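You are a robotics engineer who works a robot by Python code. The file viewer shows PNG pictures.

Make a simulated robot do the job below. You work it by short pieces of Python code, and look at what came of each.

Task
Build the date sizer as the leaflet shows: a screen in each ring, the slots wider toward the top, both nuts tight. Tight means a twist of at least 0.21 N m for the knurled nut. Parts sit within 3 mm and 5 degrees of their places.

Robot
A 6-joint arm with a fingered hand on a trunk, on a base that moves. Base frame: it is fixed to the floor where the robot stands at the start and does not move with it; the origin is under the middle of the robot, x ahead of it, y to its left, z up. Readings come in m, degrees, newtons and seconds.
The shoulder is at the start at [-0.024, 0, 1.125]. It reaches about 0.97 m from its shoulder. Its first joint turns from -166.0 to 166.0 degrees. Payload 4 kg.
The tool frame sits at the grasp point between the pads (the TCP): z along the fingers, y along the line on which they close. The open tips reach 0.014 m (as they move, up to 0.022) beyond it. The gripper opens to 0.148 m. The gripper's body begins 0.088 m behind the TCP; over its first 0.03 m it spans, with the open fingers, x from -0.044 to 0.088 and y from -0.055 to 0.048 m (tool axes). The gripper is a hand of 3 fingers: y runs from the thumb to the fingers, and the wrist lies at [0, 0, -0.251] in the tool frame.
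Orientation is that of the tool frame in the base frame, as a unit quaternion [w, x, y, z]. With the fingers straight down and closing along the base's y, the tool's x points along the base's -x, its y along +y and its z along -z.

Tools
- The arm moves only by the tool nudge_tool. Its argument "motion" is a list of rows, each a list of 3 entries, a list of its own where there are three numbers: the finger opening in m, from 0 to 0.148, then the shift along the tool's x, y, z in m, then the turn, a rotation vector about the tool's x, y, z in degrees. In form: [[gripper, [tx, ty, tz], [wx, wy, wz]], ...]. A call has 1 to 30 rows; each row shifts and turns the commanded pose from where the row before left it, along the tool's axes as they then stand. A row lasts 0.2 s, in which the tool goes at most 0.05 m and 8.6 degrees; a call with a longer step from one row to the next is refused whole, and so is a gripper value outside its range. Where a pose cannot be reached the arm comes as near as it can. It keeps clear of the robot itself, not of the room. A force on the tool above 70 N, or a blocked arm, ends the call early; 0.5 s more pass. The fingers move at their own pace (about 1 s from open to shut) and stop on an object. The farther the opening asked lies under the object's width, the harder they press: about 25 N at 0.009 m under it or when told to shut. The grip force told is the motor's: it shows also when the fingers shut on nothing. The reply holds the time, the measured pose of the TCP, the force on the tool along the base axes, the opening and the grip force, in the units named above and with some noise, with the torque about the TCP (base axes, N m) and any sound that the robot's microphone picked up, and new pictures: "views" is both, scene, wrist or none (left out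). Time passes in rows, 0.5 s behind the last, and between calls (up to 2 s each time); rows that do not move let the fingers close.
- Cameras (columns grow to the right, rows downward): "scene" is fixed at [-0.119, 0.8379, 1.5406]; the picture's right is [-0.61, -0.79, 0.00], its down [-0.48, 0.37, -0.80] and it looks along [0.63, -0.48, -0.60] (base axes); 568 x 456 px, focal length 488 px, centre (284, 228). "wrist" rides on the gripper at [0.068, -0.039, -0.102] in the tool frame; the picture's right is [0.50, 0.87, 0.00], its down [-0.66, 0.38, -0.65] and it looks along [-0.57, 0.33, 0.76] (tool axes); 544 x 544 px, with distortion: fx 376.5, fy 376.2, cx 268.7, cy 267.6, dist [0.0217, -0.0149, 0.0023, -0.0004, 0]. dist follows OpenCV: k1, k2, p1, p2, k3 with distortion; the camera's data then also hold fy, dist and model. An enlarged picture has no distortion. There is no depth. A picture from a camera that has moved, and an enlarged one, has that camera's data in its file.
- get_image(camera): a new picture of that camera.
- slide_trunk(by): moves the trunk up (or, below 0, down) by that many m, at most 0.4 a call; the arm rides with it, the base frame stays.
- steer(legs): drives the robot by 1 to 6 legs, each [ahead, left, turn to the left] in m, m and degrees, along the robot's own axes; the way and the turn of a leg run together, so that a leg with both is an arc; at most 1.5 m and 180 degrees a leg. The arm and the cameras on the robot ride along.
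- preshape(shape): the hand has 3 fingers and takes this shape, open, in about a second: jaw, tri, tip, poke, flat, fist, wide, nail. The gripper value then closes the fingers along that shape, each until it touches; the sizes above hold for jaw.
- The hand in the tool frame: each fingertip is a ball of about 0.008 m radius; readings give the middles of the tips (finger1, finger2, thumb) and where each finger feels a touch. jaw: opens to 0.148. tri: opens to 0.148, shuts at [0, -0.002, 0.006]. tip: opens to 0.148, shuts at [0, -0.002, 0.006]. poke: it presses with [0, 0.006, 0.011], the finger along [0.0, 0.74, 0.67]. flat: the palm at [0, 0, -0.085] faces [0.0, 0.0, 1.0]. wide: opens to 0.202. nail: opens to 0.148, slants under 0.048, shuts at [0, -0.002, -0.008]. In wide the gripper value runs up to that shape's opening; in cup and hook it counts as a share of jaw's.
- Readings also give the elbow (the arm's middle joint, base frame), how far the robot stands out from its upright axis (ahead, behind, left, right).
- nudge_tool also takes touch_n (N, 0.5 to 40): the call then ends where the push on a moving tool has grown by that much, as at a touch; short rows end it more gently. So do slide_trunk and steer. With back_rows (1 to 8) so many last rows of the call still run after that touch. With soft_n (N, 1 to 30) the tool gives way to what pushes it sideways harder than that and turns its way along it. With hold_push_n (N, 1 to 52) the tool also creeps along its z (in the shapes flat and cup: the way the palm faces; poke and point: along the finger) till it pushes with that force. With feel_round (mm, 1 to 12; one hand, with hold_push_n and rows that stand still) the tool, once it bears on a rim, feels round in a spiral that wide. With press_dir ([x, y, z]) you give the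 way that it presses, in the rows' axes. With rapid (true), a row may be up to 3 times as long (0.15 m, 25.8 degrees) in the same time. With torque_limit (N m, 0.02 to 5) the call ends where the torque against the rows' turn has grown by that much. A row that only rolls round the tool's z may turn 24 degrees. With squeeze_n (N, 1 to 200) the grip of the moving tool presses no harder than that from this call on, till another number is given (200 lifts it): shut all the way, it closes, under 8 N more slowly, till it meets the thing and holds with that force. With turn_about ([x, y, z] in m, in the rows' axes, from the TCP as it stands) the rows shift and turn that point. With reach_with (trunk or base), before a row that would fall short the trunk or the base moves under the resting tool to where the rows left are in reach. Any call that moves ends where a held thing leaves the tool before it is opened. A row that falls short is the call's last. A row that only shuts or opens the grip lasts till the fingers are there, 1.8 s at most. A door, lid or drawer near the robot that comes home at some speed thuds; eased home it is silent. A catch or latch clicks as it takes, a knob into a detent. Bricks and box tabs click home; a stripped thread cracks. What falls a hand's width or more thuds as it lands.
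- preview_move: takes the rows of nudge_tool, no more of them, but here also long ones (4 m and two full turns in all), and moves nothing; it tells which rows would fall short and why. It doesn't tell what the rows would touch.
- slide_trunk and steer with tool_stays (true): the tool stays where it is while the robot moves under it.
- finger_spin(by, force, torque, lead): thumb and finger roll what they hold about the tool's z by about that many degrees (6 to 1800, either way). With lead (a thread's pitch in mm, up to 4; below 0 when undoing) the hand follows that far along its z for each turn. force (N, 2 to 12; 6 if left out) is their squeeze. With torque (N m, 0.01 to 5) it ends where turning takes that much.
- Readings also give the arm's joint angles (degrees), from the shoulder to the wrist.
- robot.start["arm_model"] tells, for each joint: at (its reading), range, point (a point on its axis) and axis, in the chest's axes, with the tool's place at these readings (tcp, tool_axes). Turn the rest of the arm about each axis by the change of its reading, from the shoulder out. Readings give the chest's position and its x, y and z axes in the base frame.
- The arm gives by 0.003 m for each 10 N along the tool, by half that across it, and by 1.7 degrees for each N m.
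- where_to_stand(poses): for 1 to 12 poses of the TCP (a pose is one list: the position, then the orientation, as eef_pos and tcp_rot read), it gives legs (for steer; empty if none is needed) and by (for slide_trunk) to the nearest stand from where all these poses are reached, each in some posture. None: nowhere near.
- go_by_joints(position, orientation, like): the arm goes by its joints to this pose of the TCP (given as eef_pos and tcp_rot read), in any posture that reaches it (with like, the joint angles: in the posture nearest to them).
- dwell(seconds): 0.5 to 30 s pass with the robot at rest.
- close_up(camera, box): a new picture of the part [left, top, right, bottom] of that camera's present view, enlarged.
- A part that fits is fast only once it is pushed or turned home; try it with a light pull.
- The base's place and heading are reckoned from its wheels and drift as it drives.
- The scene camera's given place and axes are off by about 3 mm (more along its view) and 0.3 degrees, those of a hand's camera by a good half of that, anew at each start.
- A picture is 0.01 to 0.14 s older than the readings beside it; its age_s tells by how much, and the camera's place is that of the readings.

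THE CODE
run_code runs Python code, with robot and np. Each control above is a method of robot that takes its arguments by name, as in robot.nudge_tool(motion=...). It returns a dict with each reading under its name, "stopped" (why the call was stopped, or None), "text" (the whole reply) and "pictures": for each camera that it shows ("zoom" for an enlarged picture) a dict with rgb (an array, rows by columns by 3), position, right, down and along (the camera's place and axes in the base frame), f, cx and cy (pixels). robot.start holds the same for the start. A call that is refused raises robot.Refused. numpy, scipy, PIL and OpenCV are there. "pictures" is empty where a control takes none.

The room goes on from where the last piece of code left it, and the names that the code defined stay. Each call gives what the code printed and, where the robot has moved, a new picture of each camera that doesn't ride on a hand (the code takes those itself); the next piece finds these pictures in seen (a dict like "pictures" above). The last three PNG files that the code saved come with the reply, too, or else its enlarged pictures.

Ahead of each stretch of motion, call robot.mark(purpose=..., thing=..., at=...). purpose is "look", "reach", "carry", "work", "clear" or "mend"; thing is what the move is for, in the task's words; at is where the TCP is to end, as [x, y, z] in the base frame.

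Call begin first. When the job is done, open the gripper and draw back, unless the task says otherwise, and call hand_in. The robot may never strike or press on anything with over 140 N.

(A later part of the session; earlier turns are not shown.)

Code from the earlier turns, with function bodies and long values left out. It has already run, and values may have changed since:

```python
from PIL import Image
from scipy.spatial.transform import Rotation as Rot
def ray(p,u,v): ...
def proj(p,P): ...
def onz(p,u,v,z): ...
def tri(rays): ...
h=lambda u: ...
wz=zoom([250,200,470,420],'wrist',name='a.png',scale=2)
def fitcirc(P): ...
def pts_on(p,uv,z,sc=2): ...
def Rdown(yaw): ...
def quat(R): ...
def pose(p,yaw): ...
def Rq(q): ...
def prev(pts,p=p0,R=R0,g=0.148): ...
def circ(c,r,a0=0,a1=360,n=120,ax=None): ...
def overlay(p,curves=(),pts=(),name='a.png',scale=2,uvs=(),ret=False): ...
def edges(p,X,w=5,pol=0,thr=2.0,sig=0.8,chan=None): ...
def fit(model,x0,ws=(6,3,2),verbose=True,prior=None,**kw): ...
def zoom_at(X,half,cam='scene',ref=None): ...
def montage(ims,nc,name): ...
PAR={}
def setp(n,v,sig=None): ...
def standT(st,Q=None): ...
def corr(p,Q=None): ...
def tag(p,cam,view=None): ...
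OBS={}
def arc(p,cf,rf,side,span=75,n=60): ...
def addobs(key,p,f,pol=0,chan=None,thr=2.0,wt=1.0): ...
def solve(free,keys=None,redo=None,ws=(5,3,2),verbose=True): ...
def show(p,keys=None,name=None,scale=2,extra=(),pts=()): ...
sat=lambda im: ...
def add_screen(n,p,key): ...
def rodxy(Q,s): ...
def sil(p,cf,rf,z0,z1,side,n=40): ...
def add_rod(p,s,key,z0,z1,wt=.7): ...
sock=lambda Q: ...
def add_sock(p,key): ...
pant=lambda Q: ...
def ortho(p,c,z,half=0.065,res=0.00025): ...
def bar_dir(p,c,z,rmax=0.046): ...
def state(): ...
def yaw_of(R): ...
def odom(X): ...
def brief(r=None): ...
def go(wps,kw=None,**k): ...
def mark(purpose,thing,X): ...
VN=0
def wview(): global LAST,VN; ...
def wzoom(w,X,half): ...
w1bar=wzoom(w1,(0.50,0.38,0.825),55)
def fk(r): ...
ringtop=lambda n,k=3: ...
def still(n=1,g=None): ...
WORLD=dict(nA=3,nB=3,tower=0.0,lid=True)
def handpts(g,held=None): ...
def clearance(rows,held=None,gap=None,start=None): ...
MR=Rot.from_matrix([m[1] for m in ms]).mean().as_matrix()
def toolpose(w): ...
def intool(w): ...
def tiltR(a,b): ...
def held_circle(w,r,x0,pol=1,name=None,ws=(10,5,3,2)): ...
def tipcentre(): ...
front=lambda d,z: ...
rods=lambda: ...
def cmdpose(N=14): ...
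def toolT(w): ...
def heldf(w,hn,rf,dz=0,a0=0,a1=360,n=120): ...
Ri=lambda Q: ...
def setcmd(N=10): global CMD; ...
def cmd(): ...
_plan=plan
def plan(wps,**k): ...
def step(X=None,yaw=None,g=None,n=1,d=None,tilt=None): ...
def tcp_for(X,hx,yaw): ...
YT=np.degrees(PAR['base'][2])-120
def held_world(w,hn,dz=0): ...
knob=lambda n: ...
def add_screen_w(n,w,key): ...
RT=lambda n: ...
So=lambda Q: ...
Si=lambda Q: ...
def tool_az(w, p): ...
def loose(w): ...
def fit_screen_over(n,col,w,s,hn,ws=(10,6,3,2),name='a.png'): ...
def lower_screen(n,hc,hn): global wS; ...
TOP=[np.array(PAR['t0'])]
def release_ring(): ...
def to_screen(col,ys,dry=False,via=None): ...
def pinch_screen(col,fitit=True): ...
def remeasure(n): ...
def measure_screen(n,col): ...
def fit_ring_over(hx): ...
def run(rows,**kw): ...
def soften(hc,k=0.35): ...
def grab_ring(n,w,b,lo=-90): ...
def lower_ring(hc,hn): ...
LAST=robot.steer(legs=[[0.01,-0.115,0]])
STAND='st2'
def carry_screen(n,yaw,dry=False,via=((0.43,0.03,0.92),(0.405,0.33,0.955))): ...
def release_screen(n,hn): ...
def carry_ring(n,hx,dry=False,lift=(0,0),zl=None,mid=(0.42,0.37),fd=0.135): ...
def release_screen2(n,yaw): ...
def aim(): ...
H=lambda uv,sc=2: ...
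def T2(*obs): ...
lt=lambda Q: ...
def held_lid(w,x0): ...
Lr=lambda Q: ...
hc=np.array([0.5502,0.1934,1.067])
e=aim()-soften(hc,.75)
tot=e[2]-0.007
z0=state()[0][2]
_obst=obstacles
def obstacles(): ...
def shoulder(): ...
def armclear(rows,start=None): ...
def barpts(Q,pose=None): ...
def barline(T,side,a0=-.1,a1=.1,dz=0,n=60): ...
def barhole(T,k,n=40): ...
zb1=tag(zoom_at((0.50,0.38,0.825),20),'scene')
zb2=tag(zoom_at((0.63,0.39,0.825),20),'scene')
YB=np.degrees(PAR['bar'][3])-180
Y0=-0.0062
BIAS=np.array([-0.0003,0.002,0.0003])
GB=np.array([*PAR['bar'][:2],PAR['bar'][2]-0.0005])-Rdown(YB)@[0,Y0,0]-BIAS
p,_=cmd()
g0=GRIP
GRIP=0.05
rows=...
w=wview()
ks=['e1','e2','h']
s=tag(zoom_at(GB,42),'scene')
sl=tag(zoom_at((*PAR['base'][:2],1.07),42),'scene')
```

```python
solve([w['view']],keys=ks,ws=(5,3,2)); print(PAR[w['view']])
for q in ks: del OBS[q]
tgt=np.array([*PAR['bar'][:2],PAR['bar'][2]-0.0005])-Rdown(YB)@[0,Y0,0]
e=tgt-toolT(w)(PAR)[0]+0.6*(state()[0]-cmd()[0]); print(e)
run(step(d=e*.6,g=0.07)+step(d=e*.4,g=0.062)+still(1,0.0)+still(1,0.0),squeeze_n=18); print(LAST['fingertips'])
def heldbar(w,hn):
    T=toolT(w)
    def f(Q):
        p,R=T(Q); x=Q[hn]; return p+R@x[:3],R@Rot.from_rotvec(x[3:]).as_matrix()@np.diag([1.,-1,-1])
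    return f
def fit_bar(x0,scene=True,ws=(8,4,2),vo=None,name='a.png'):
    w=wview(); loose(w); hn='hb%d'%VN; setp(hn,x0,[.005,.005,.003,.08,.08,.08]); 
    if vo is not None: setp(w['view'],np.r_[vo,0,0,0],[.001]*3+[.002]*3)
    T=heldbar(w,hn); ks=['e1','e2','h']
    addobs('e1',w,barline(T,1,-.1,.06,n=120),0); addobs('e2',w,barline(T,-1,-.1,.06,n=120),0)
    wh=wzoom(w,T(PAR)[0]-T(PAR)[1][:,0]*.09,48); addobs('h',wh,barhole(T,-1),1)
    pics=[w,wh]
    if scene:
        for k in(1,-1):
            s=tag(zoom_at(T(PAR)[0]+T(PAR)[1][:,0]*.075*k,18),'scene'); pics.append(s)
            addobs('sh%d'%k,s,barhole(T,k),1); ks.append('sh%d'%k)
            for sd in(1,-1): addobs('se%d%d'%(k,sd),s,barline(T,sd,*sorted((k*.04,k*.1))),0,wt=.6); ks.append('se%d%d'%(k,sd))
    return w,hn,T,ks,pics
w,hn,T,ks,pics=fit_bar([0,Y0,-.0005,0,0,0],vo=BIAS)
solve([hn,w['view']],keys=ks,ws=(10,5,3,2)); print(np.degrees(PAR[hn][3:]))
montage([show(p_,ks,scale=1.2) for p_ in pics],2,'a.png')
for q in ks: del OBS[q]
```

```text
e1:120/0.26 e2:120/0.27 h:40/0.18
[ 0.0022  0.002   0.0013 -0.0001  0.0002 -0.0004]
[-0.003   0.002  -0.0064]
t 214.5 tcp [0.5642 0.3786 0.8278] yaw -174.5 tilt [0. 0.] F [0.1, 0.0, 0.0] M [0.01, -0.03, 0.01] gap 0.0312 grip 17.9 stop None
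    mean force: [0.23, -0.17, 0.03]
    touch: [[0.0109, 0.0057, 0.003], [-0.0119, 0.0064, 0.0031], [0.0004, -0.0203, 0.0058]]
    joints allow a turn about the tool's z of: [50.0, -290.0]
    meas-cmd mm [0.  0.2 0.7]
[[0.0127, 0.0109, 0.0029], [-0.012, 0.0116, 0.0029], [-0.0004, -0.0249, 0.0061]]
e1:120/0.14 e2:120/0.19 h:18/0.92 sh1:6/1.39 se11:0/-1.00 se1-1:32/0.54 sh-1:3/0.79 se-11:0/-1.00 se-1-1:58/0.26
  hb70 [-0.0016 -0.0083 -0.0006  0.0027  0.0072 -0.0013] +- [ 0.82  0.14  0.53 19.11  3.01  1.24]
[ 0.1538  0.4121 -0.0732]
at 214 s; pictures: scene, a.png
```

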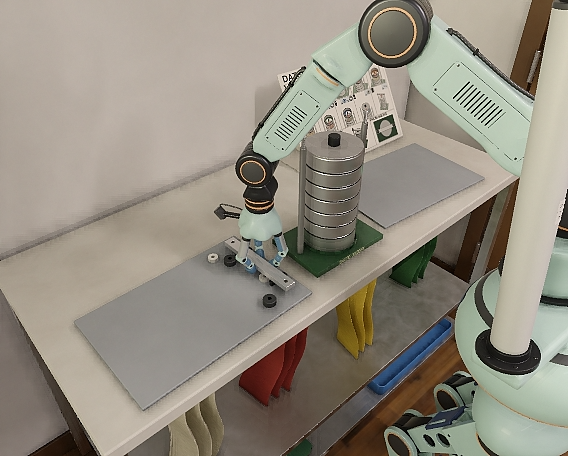

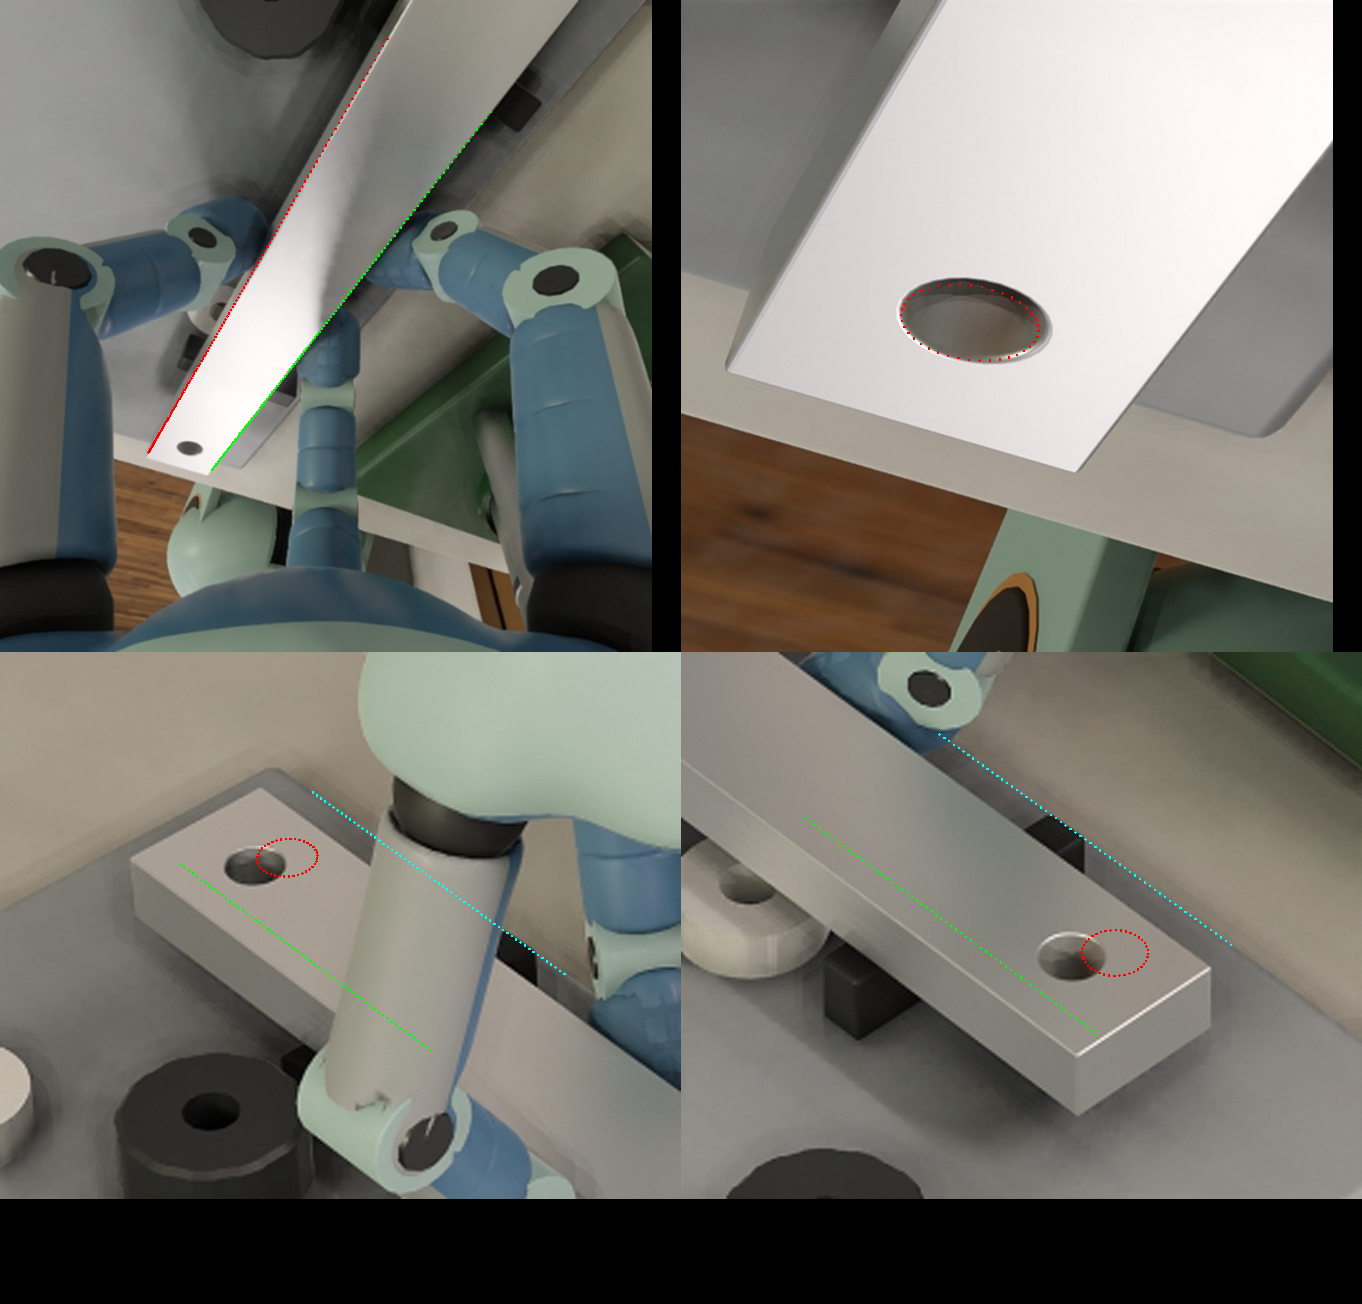

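```python
PAR['wc'][:3]+=MR.T@np.array([0.0017,0.0004,0])
TB=np.array([0.0016,-0.0004,-0.0003]); BIAS=np.array([0.0006,0.0021,0.0009])
PAR['bdim'][1]=0.0048
w,hn,T,ks,pics=fit_bar([0,-.0075,-.0006,0,0,0],vo=BIAS)
solve([hn],keys=['e1','e2','h'],ws=(8,4,2))
solve([hn,w['view']],keys=ks,ws=(7,4,2)); print(np.degrees(PAR[hn][3:]),PAR[w['view']])
montage([show(p_,ks,scale=1.2) for p_ in pics],2,'a.png')
for q in ks: del OBS[q]
```

```text
e1:120/0.14 e2:120/0.09 h:25/0.54
  hb71 [-0.0018 -0.0076  0.0002 -0.0219  0.0126 -0.0024] +- [ 2.16  0.31  1.15 37.88  6.39  1.92]
e1:120/0.20 e2:120/0.13 h:26/0.70 sh1:11/0.82 se11:43/0.04 se1-1:33/0.42 sh-1:12/0.86 se-11:47/0.10 se-1-1:60/0.11
  hb71 [-0.0005 -0.0077  0.0001 -0.0077  0.0084 -0.0013] +- [0.56 0.11 0.33 5.51 2.72 1.16]
[-0.4424  0.4789 -0.0762] [ 0.0001  0.0029 -0.0001  0.0005  0.0009  0.0011]
at 214 s; pictures: a.png
```

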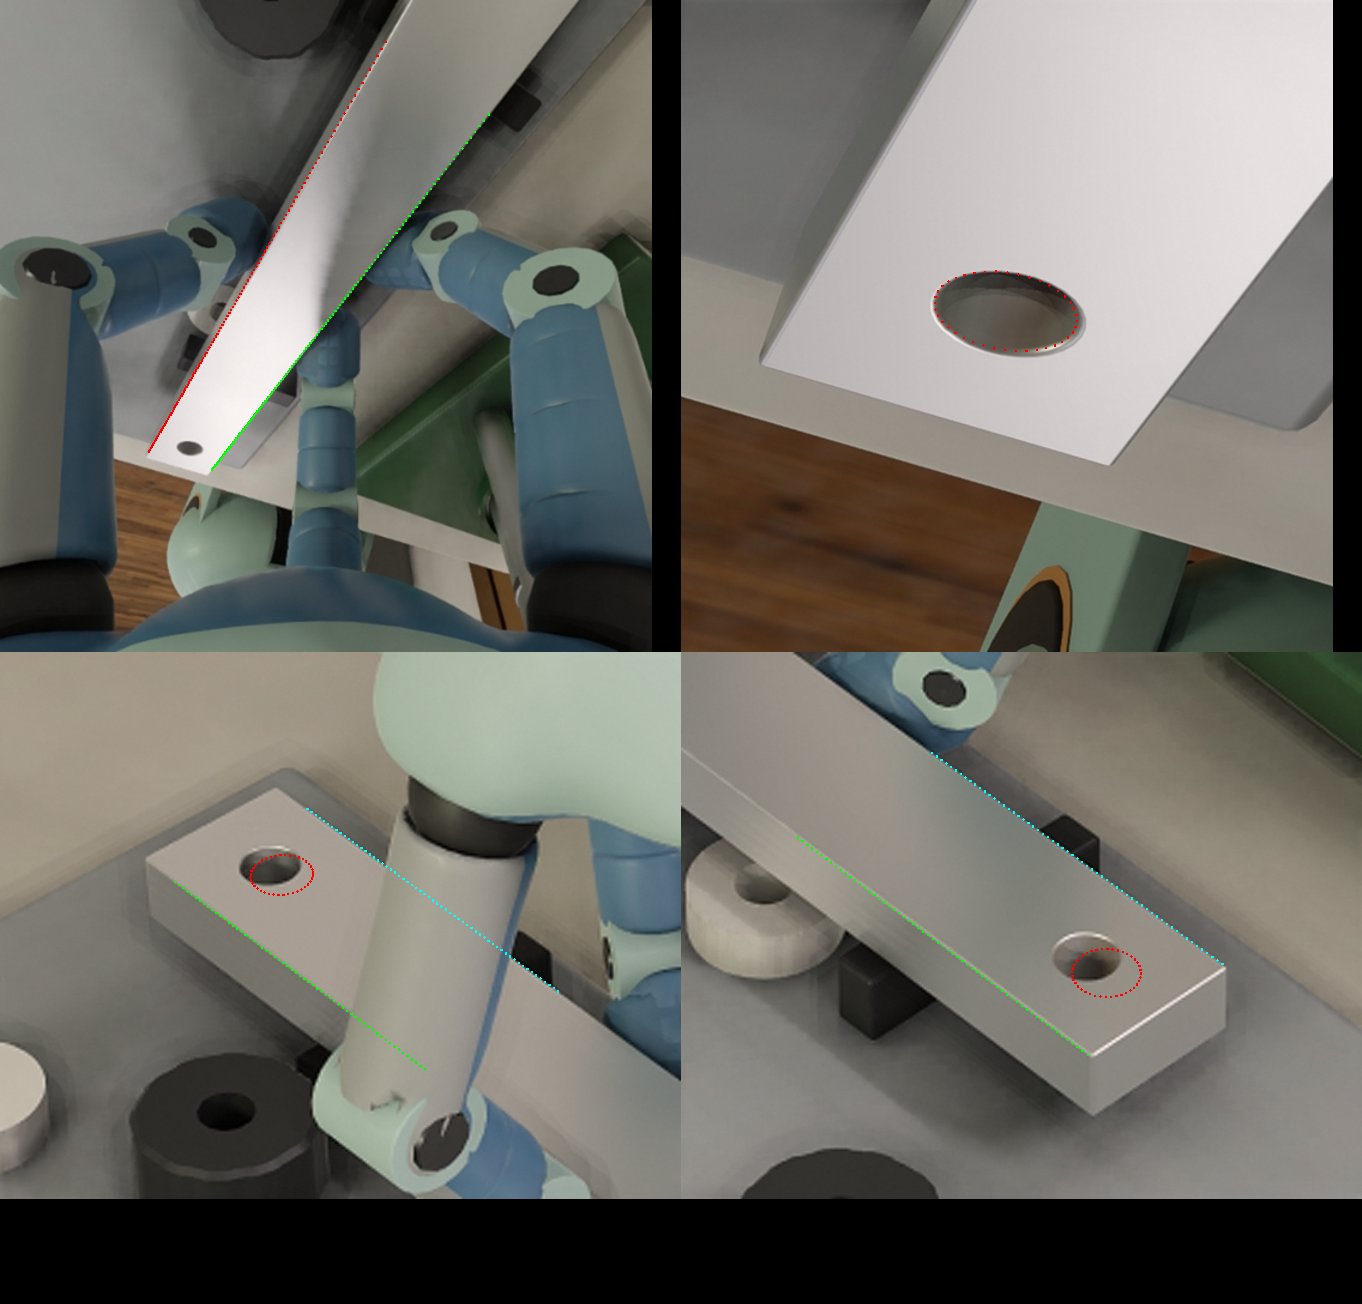

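```python
def adduv(key,p,f,uv,wt=1.0): OBS[key]=dict(p=p,f=f,uv=np.array([uv],float),wt=wt)
hole=lambda T,k:(lambda Q:T(Q)[0]+T(Q)[1][:,0]*k*Q['bd'][0])
def barobs(T,pics,skip=()):
    ks=['e1','e2','h']; w=pics[0]
    addobs('e1',w,barline(T,1,-.1,.06,n=120),0); addobs('e2',w,barline(T,-1,-.1,.06,n=120),0); addobs('h',pics[1],barhole(T,-1),1)
    for k,s in zip((1,-1),pics[2:]):
        addobs('sh%d'%k,s,barhole(T,k),1); ks.append('sh%d'%k)
        for sd in(1,-1): addobs('se%d%d'%(k,sd),s,barline(T,sd,*sorted((k*.04,k*.1))),0,wt=.6); ks.append('se%d%d'%(k,sd))
    return ks
ks=barobs(T,pics)
adduv('u1',pics[2],hole(T,1),H((270,866-652),1.2),2); adduv('u2',pics[3],hole(T,-1),H((1087-681,957-652),1.2),2); adduv('u3',pics[1],hole(T,-1),H((1008-681,313),1.2),2)
solve([hn,w['view']],keys=['e1','e2','u1','u2','u3'],ws=(4,3))
solve([hn,w['view']],keys=ks+['u1','u2','u3'],ws=(4,2)); print(np.degrees(PAR[hn][3:]),PAR[w['view']],T(PAR)[0])
montage([show(p_,ks,scale=1.2) for p_ in pics],2,'a.png')
for q in ks+['u1','u2','u3']: del OBS[q]
```

```text
e1:120/0.23 e2:120/0.29 u1:2/0.08 u2:2/0.07 u3:2/0.13
  hb71 [ 0.0018 -0.0078 -0.0006  0.0102 -0.0011  0.001 ] +- [ 0.77  0.15  0.52 19.07  2.04  0.85]
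e1:120/0.25 e2:120/0.28 h:29/1.06 sh1:40/0.61 se11:46/0.86 se1-1:33/0.25 sh-1:40/0.55 se-11:60/1.57 se-1-1:60/0.09 u1:2/0.07 u2:2/0.07 u3:2/0.24
  hb71 [ 0.0019 -0.0078 -0.0006  0.0105 -0.0016  0.0015] +- [0.55 0.13 0.35 7.31 1.91 0.9 ]
[ 0.5989 -0.0899  0.085 ] [ 0.0007  0.0031  0.      0.0005 -0.0003 -0.0014] [0.5662 0.3871 0.8283]
at 214 s; pictures: a.png
```

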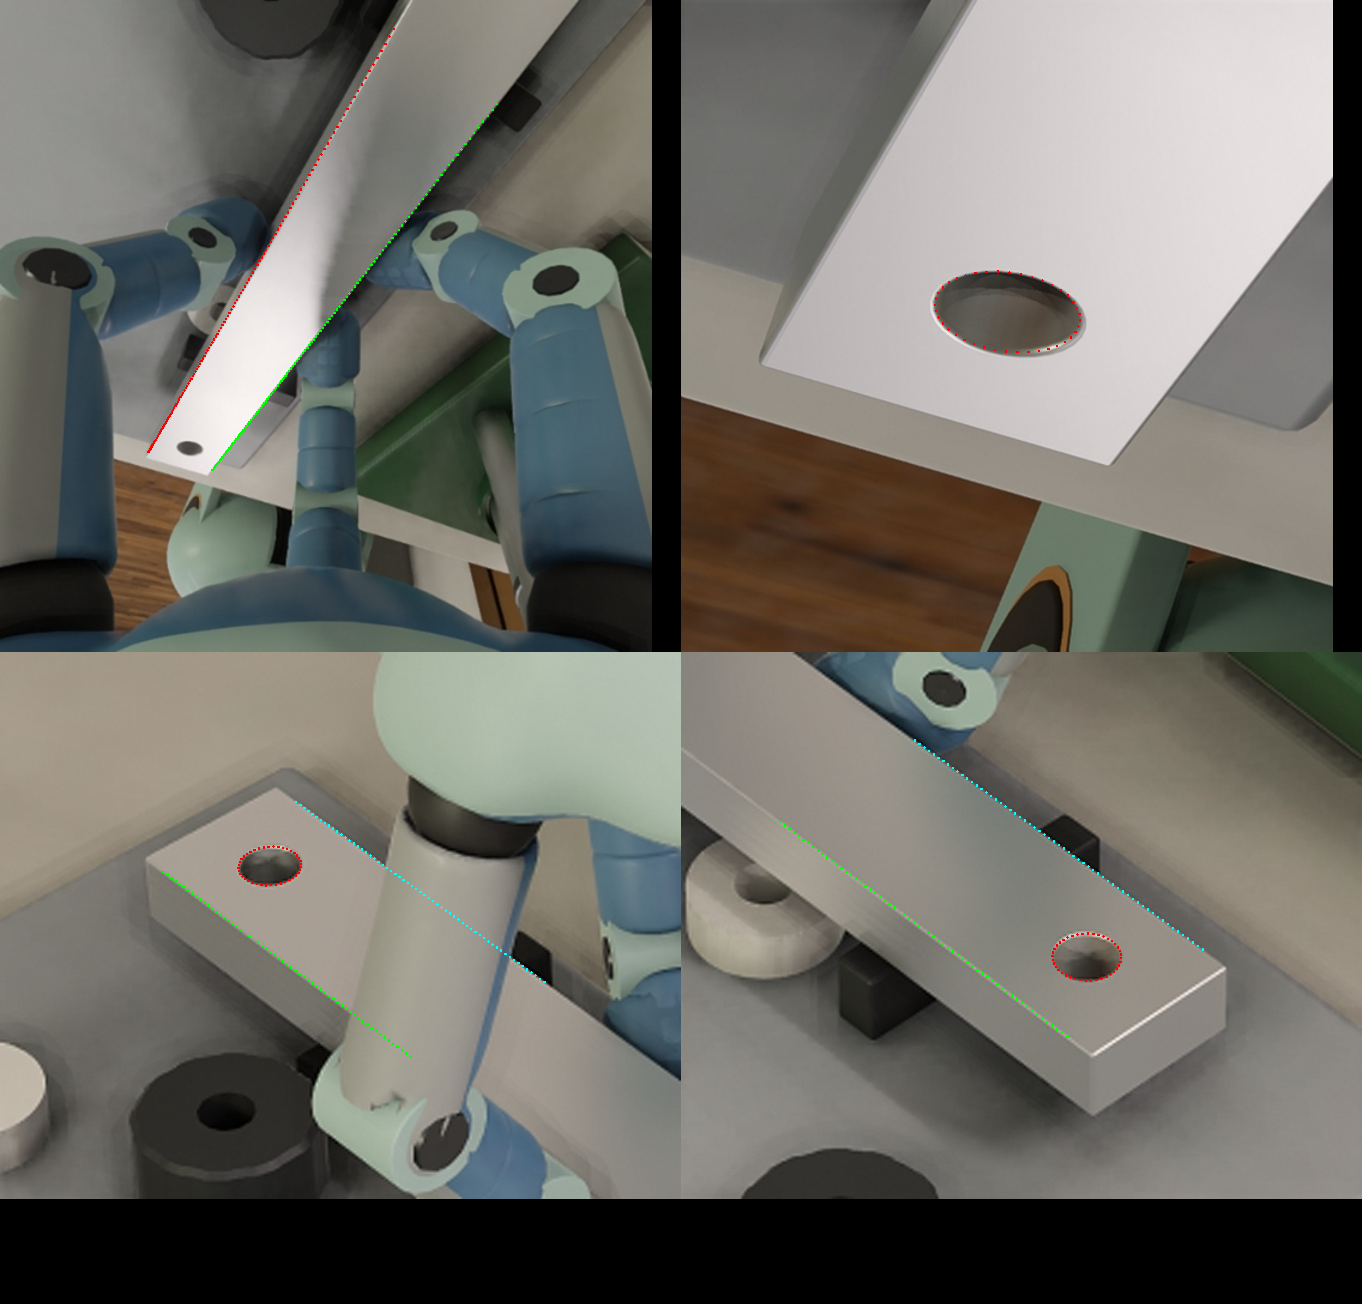

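```python
import inspect
print(WORLD)
print(state(), cmd())
```

```text
{'nA': 0, 'nB': 0, 'tower': 1.063, 'lid': False}
(array([0.5642, 0.3786, 0.8278]), array([[ 0.9955,  0.095 ,  0.    ],
       [ 0.095 , -0.9955,  0.    ],
       [ 0.    ,  0.    , -1.    ]])) (array([0.5642, 0.3784, 0.8271]), array([[ 0.9954,  0.0959, -0.    ],
       [ 0.0959, -0.9954, -0.    ],
       [ 0.    ,  0.    , -1.    ]]))
at 214 s; pictures: none, as the robot has not moved
```

```python
print(_obst())
print(LAST['text'])
r=robot.get_image(camera='scene'); Image.fromarray(np.asarray(r['pictures']['scene']['rgb']).astype(np.uint8)).resize((1136,912),Image.LANCZOS).save('a.png')
w0=wview(); Image.fromarray(np.asarray(w0['rgb']).astype(np.uint8)).resize((1088,1088),Image.LANCZOS).save('b.png')
```

```text
[('rodL', array([0.5457, 0.2824]), 0.007, 1.114), ('rodR', array([0.5534, 0.1024]), 0.007, 1.114), ('tower', array([0.5495, 0.1924]), 0.0635, 1.063), ('bar', (np.float64(0.46), np.float64(0.376)), 0.016, 0.831), ('bar', (np.float64(0.48500000000000004), np.float64(0.3775)), 0.016, 0.831), ('bar', (np.float64(0.51), np.float64(0.379)), 0.016, 0.831), ('bar', (np.float64(0.535), np.float64(0.3805)), 0.016, 0.831), ('bar', (np.float64(0.56), np.float64(0.382)), 0.016, 0.831), ('bar', (np.float64(0.585), np.float64(0.3835)), 0.016, 0.831), ('bar', (np.float64(0.6100000000000001), np.float64(0.385)), 0.016, 0.831), ('bar', (np.float64(0.635), np.float64(0.3865)), 0.016, 0.831), ('bar', (np.float64(0.66), np.float64(0.388)), 0.016, 0.831)]
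time: 214.5
eef_pos: [0.5618, 0.377, 0.8278]
tcp_rot: [0.0, 0.999, 0.047, 0.0]
contact_force: [0.1, 0.0, 0.0]
mean force: [0.23, -0.17, 0.03]
moment: [0.01, -0.03, 0.01]
finger_gap: 0.0312
grasp_force: 17.9
shape: tri
fingertips: [[0.0127, 0.0109, 0.0029], [-0.012, 0.0116, 0.0029], [-0.0004, -0.0249, 0.0061]]
touch: [[0.0109, 0.0057, 0.003], [-0.0119, 0.0064, 0.0031], [0.0004, -0.0203, 0.0058]]
joint angles: [-33.7, 42.6, 0.0, 96.9, -7.4, 34.3, 123.8]
elbow: [0.3824, 0.2358, 1.3451]
joints allow a turn about the tool's z of: [50.0, -290.0]
trunk travel left (down, up): [-0.275, 0.042]
robot x, y, heading: [0.1432, 0.0817, -0.1]
stands out: [0.508, 0.278, 0.365, 0.26]
chest position: [0.0877, 0.0832, 1.1303]
chest axes: [[0.9912, -0.0045, -0.1323], [0.0045, 1.0, -0.0001], [0.1323, -0.0005, 0.9912]]
at 214 s; pictures: a.png, b.png
```

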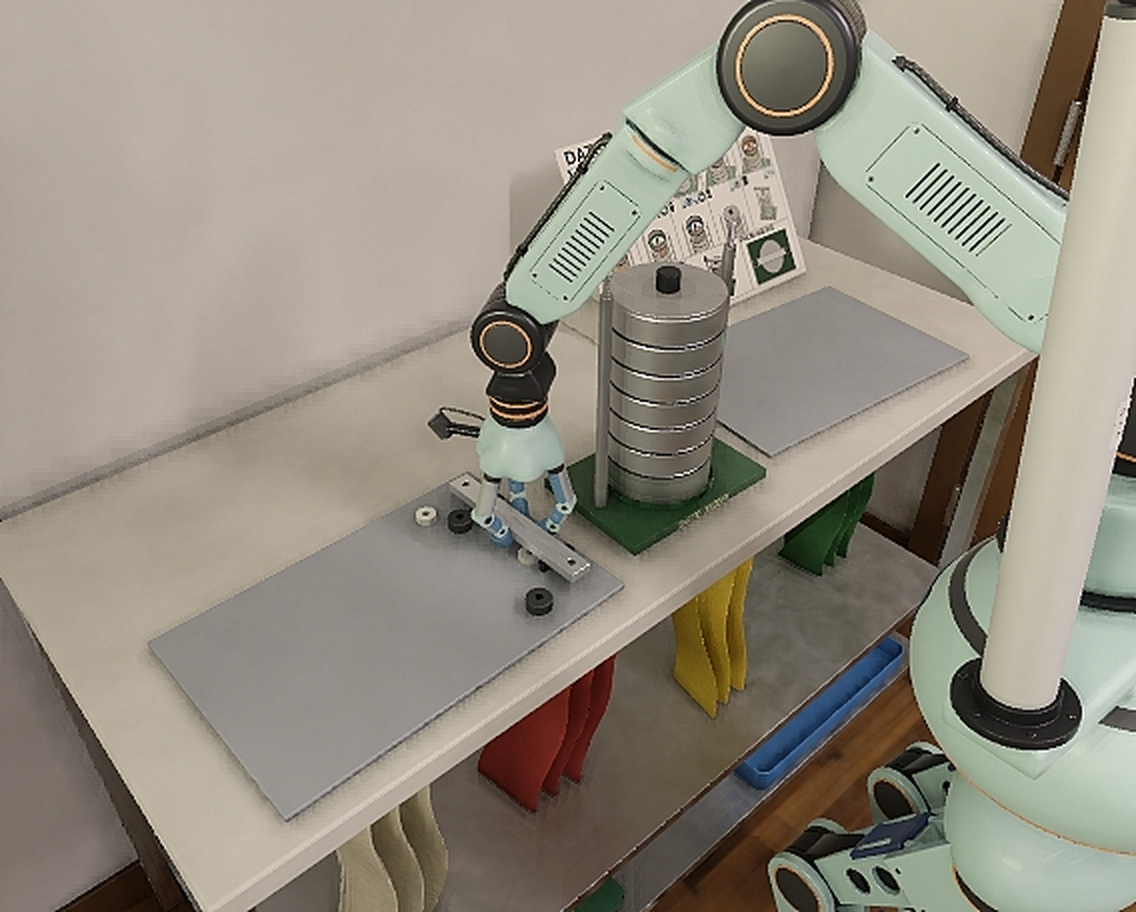

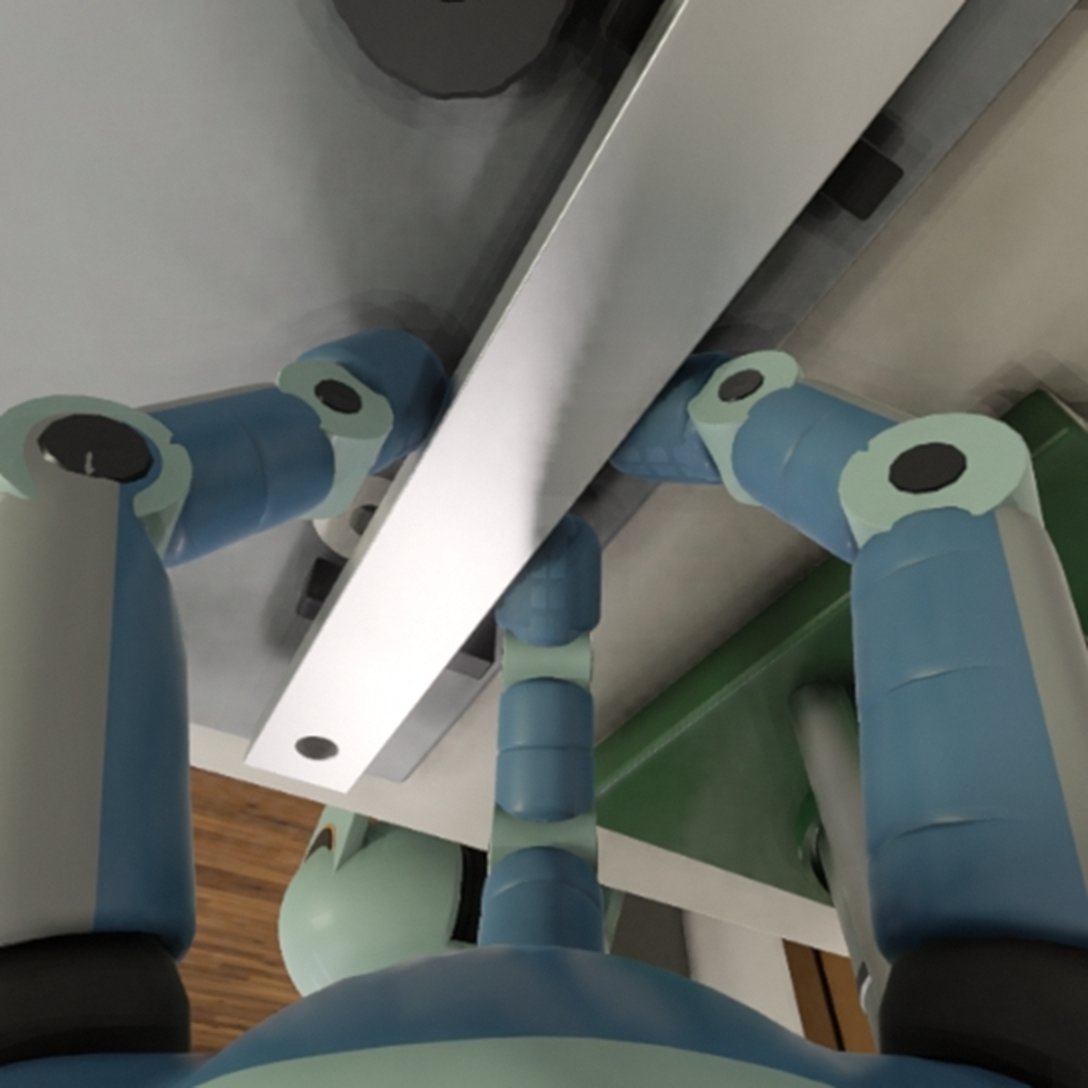

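```python
WORLD['bar']=False
p,R=cmd()
mark('carry','bar',np.r_[PAR['base'][:2],1.094])
rows=plan([(p+[0,0.002,0.06],None,0.0)],v=0.03,acc=0.005,vend=0.014)
print(len(rows),[round(r[1][2],4) for r in rows])
run(rows+still(2))
print(LAST['fingertips'],LAST.get('touch'))
w,hn,T,ks,pics=fit_bar(PAR['hb71'],scene=False)
solve([hn],keys=ks,ws=(8,4,2))
montage([show(w,ks,scale=1.5),show(pics[1],ks,scale=1.5)],2,'a.png')
```

```text
6 [-0.0025, -0.0069, -0.0113, -0.0157, -0.0173, -0.0064]
t 216.2 tcp [0.5624 0.38   0.887 ] yaw -174.5 tilt [0. 0.] F [-0.1, 0.1, -1.7] M [-0.03, 0.01, -0.01] gap 0.0296 grip 17.9 stop None
    mean force: [0.34, -0.24, -1.57]
    touch: [[0.0055, 0.0058, 0.0008], [-0.0046, 0.006, 0.0006], [-0.0002, -0.0204, 0.0052]]
    joints allow a turn about the tool's z of: [50.0, -290.0]
    meas-cmd mm [-1.8 -0.4 -0.1]
[[0.0062, 0.0102, 0.001], [-0.0078, 0.0096, 0.0004], [0.0, -0.0262, 0.0061]] [[0.0055, 0.0058, 0.0008], [-0.0046, 0.006, 0.0006], [-0.0002, -0.0204, 0.0052]]
e1:120/0.25 e2:120/0.21 h:5/0.28
  hb73 [ 0.0021 -0.0099 -0.0033 -0.0402 -0.005   0.0059] +- [ 1.83  0.26  1.07 39.43  7.38  2.11]
at 216 s; pictures: scene, a.png
```

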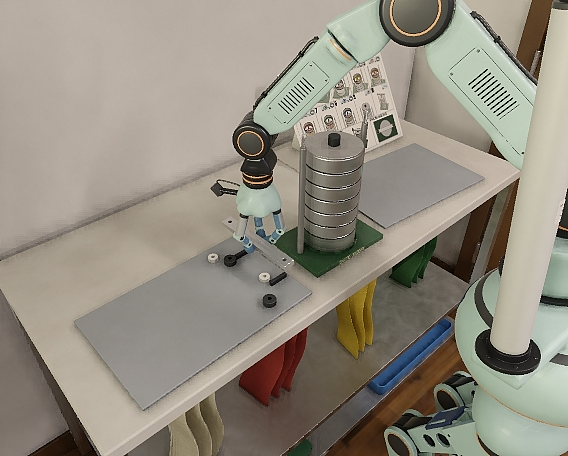

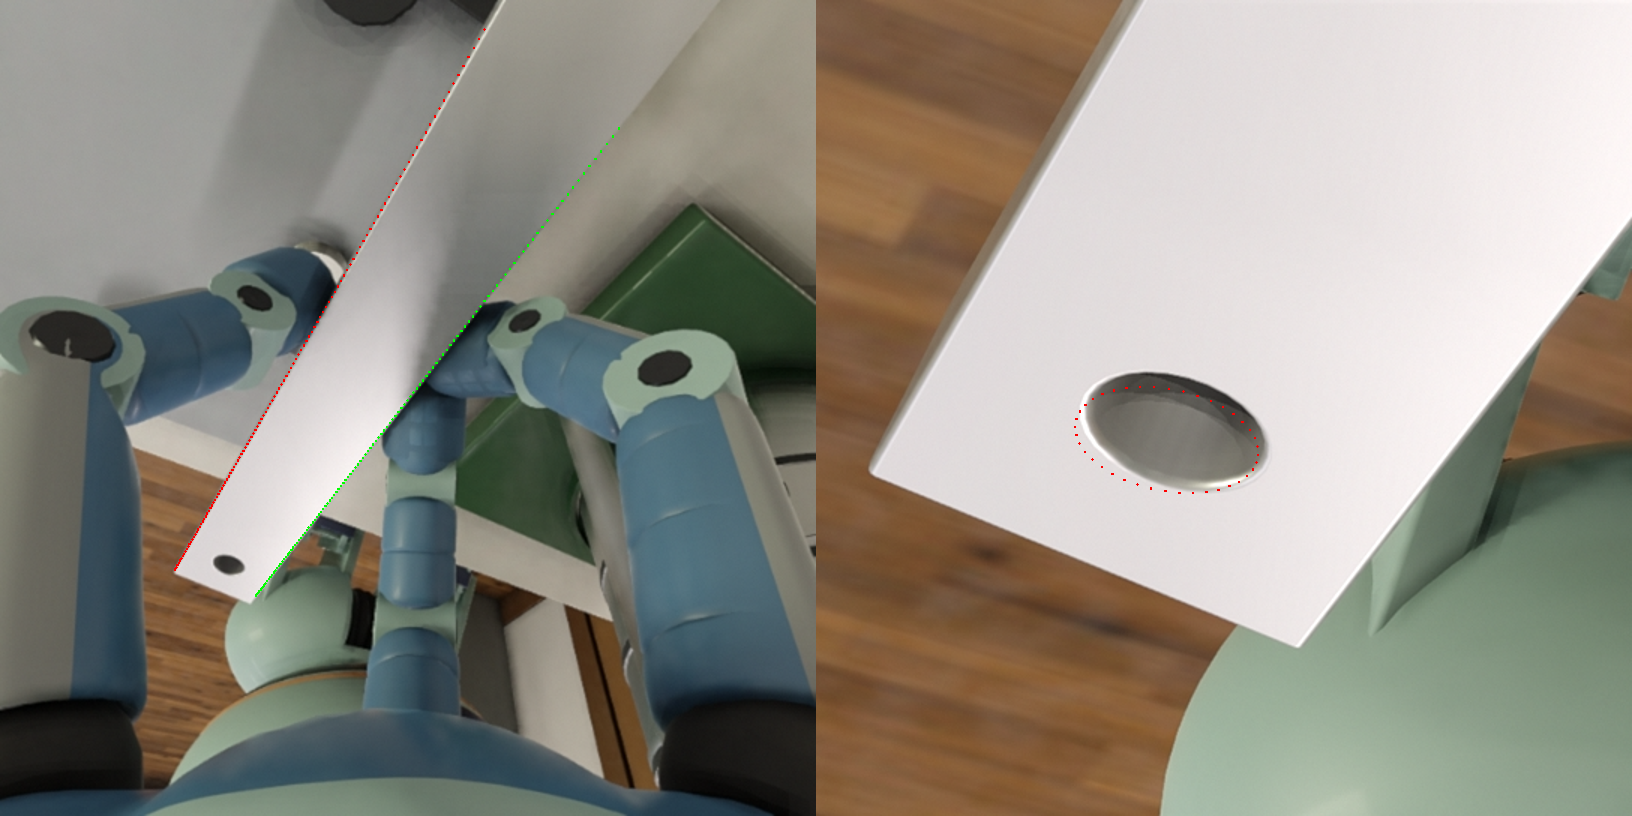

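```python
w,hn,T,ks,pics=fit_bar(np.array([0.002,-0.009,-0.002,-0.02,0,0.005]))
montage([show(p_,ks,scale=1.3) for p_ in pics],2,'a.png'); print([p_['rgb'].shape for p_ in pics], PAR['bdim'],PAR['bd'])
```

```text
[(544, 544, 3), (544, 544, 3), (456, 568, 3), (456, 568, 3)] [0.013  0.0048 0.105 ] [0.0901 0.007  0.8209 0.0682 0.0656]
at 216 s; pictures: a.png
```

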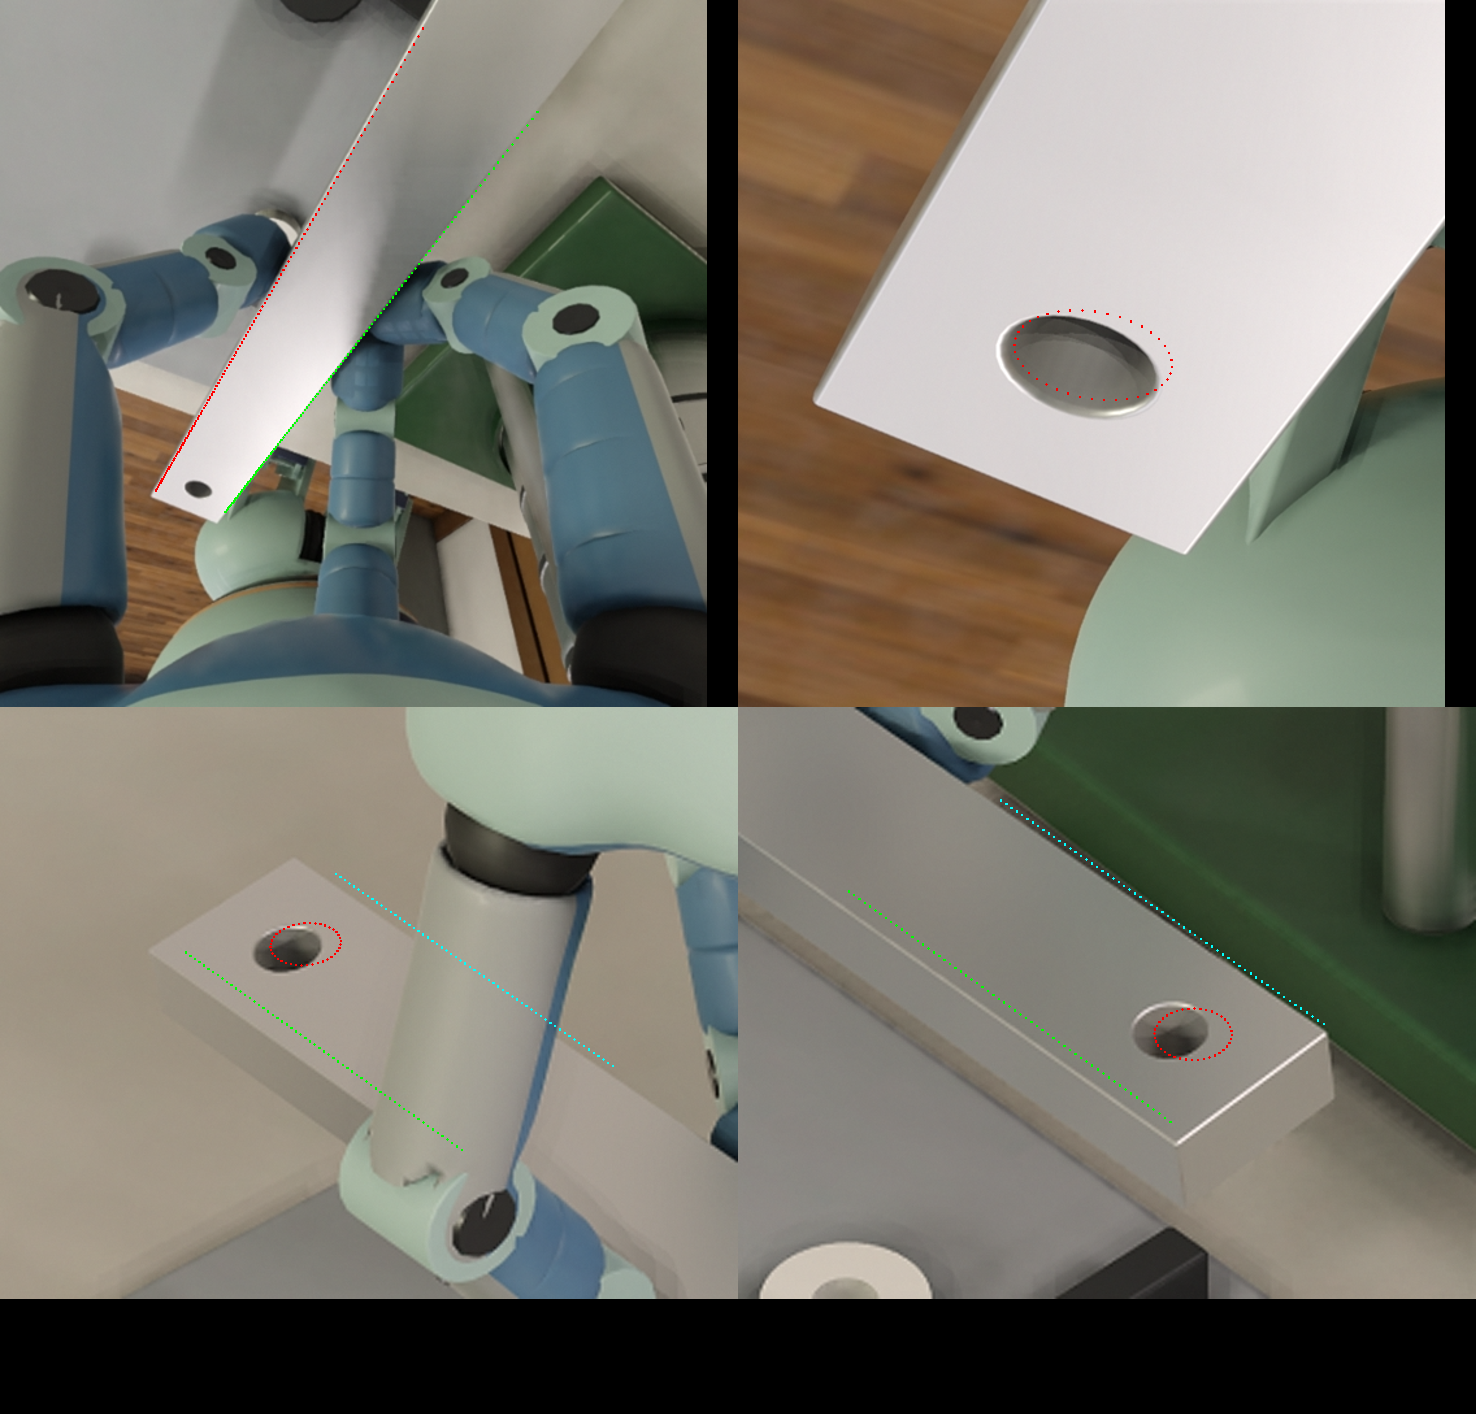

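```python
def barpt(T,k,sd,dz=0): return lambda Q:T(Q)[0]+T(Q)[1]@np.array([k*Q['bdim'][2],sd*Q['bdim'][0],dz])
def U(u,v,o=(0,0),s=1.3): return ((u-o[0]+.5)/s-.5,(v-o[1]+.5)/s-.5)
ku=[]
for nm,p_,f_,uv in [('u1',pics[1],barpt(T,-1,1),U(813,403,(738,0))),('u2',pics[1],barpt(T,-1,-1),U(1187,555,(738,0))),('u3',pics[1],hole(T,-1),U(1080,366,(738,0))),
  ('u4',pics[2],barpt(T,1,1),U(149,951,(0,707))),('u5',pics[2],barpt(T,1,-1),U(294,858,(0,707))),('u6',pics[2],hole(T,1),U(287,949,(0,707))),
  ('u7',pics[3],barpt(T,-1,1),U(1176,1143,(738,707))),('u8',pics[3],barpt(T,-1,-1),U(1327,1034,(738,707))),('u9',pics[3],hole(T,-1),U(1170,1030,(738,707))),('u10',pics[3],barpt(T,-1,-1,-.012),U(1334,1098,(738,707)))]:
    adduv(nm,p_,f_,uv,wt=.7); ku.append(nm)
solve([hn,w['view']],keys=ku+['e1','e2'],ws=(6,3,2)); print(PAR[w['view']]*1000)
c,ax=T(PAR); print(c,np.degrees([ax[2,0],ax[2,1]]),np.degrees(np.arctan2(ax[1,0],ax[0,0])))
montage([show(p_,ks,scale=1.3) for p_ in pics],2,'a.png')
HB=PAR[hn].copy()
```

```text
u1:2/0.77 u2:2/0.53 u3:2/0.46 u4:2/0.92 u5:2/0.39 u6:2/0.56 u7:2/0.85 u8:2/1.27 u9:2/0.16 u10:2/0.91 e1:118/0.17 e2:120/0.33
  hb74 [ 0.0011 -0.0095 -0.0014 -0.1185 -0.0108  0.005 ] +- [0.58 0.09 0.33 5.69 2.69 0.84]
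[ 3.1299  1.2975  0.0286  0.6108 -0.8383 -1.2292]
[0.5672 0.3899 0.8885] [-0.5807 -6.6667] 5.210844559882716
at 216 s; pictures: a.png
```

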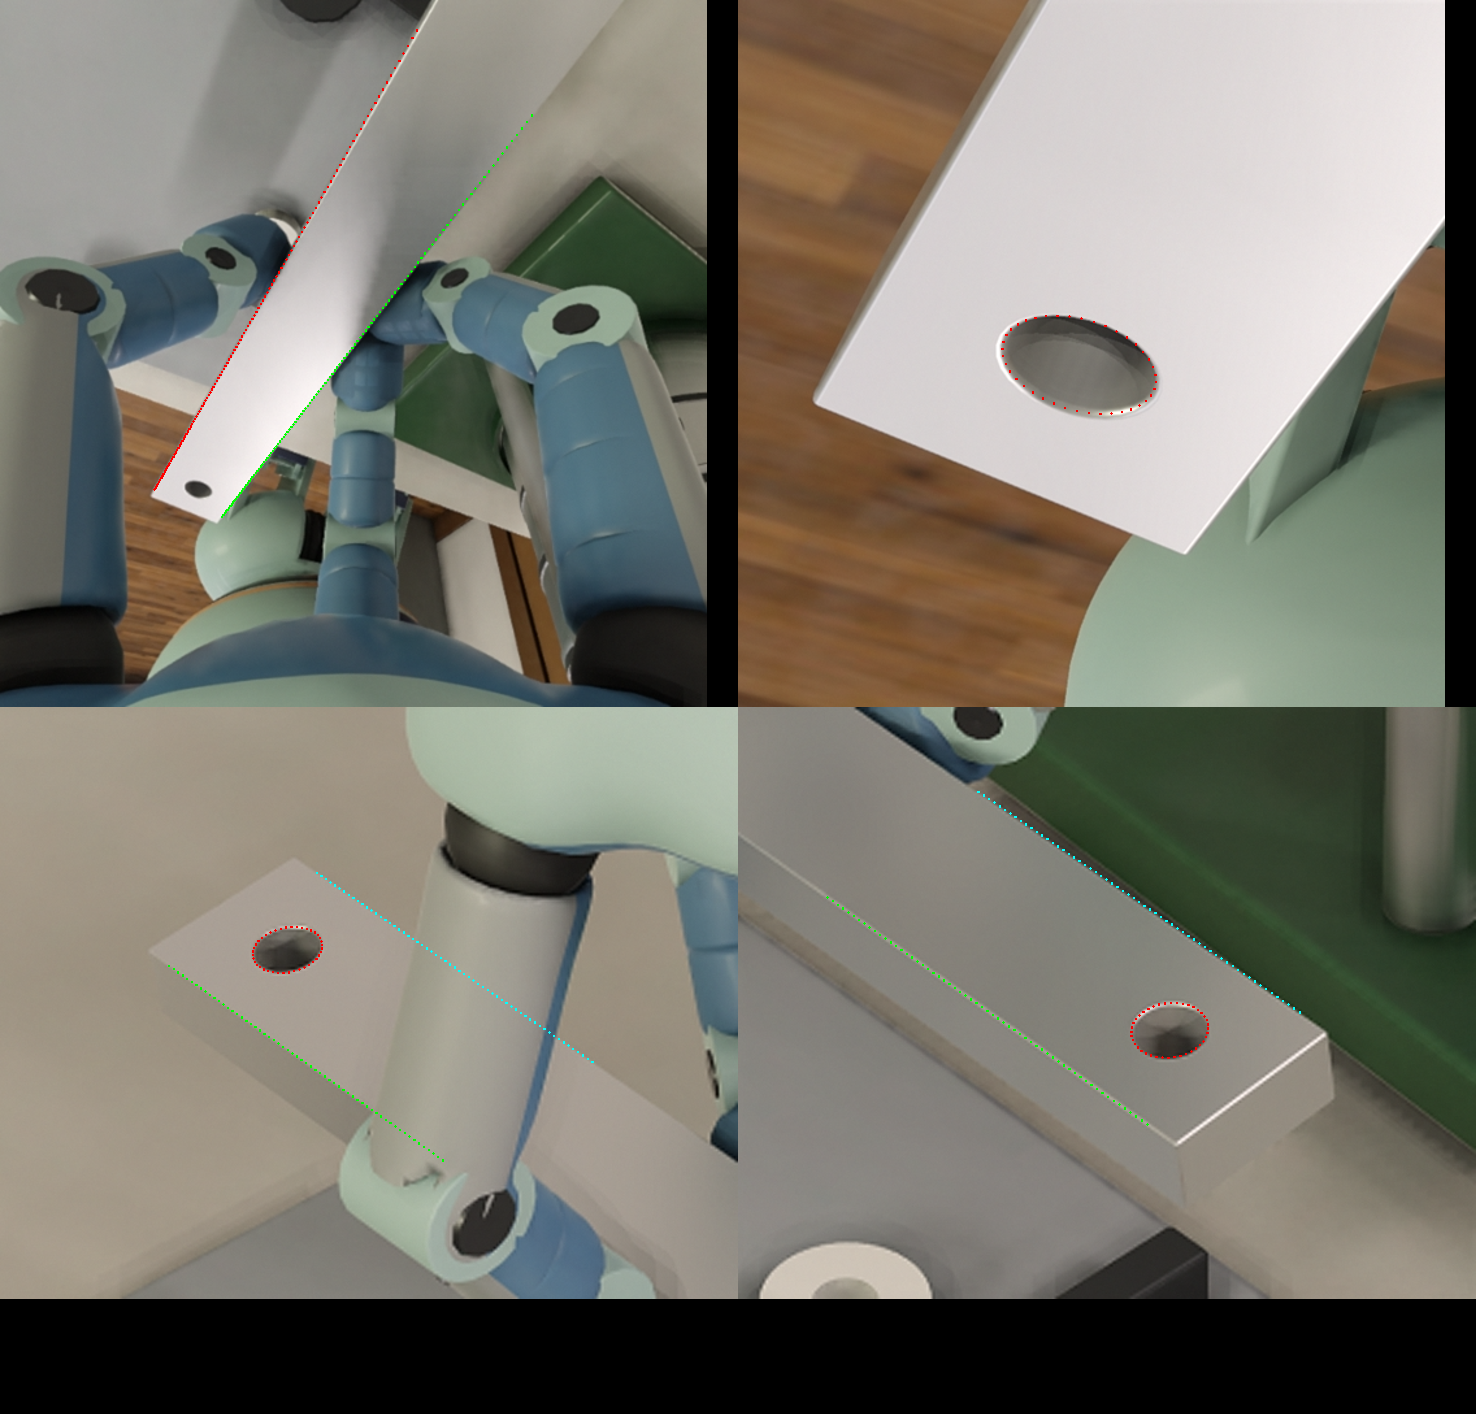

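```python
def plan_held(wps,hx,lev=(0.15,0.75),**k):
    """path of a held frame (hx: pos+rotvec in tool); it ends level"""
    p,R=cmd(); Rh=Rot.from_rotvec(hx[3:]).as_matrix(); pb=p+R@hx[:3]; Rb=R@Rh; y0=yaw_of(Rb); t0=Rot.from_matrix(Rdown(y0).T@Rb).as_rotvec()
    rb=_plan(wps,start=(pb,Rdown(y0)),**k); q,Q=pb,Rdown(y0); rows=[]; n=len(rb)
    for j,(g,d,w_) in enumerate(rb):
        q=q+Q@np.array(d); Q=Q@Rot.from_rotvec(w_,degrees=True).as_matrix()
        f=np.clip(((j+1)/n-lev[0])/(lev[1]-lev[0]),0,1); Rn=Q@Rot.from_rotvec(t0*(1-f)).as_matrix()@Rh.T; pn=q-Rn@hx[:3]
        rows.append([g,[float(x) for x in R.T@(pn-p)],[float(x) for x in Rot.from_matrix(R.T@Rn).as_rotvec(degrees=True)]]); p,R=pn,Rn
    return rows
def barclear(rows,hx):
    p,R=cmd(); Rh=Rot.from_rotvec(hx[3:]).as_matrix(); out=[]
    B=np.array([(a,b,c) for a in np.linspace(-.105,.105,60) for b in(-.013,0,.013) for c in(0,.012)])@Rh.T+hx[:3]
    for g,d,w_ in rows:
        best=9
        for k in range(4):
            pp=p+R@np.array(d)*(k+1)/4; RR=R@Rot.from_rotvec(np.array(w_)*(k+1)/4,degrees=True).as_matrix(); X=B@RR.T+pp
            for n,c,r,zt in obstacles():
                dh=np.linalg.norm(X[:,:2]-np.array(c),axis=1)-r; dz=X[:,2]-zt
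                best=min(best,np.where((dh>0)&(dz>0),np.hypot(dh,dz),np.maximum(dh,dz)).min())
        p,R=pp,RR; out.append(round(float(best),3))
    return out
YB=np.degrees(PAR['base'][2])-180
bc=PAR['base'][:2]-TB[:2]
rows=plan_held([((0.562,0.385,1.157),-128,0.0),(np.r_[bc+[0,0.0],1.157],YB,0.0),(np.r_[bc,1.131],YB,0.0)],HB,v=0.04,acc=0.011,blend=[0.06,0.025],wmax=7.5,vend=0.006)
print(len(rows),barclear(rows,HB),clearance(rows,gap=0.03),armclear(rows)); print(robot.preview_move(motion=rows)['text'])
print(max(np.linalg.norm(r[2]) for r in rows),max(np.linalg.norm(r[1]) for r in rows))
```

```text
18 [0.083, 0.082, 0.078, 0.072, 0.065, 0.056, 0.047, 0.033, 0.025, 0.026, 0.031, 0.031, 0.031, 0.031, 0.027, 0.017, 0.008, 0.005] {'rodL': 0.027, 'tower': 0.049, 'knob': 0.031} 0.051
every row is in reach
fingertips at the last pose, as now bent (base frame): [[0.564, 0.197, 1.126], [0.565, 0.184, 1.126], [0.528, 0.189, 1.125]]
7.362709382131152 0.03903667847716877
at 216 s; pictures: scene
```

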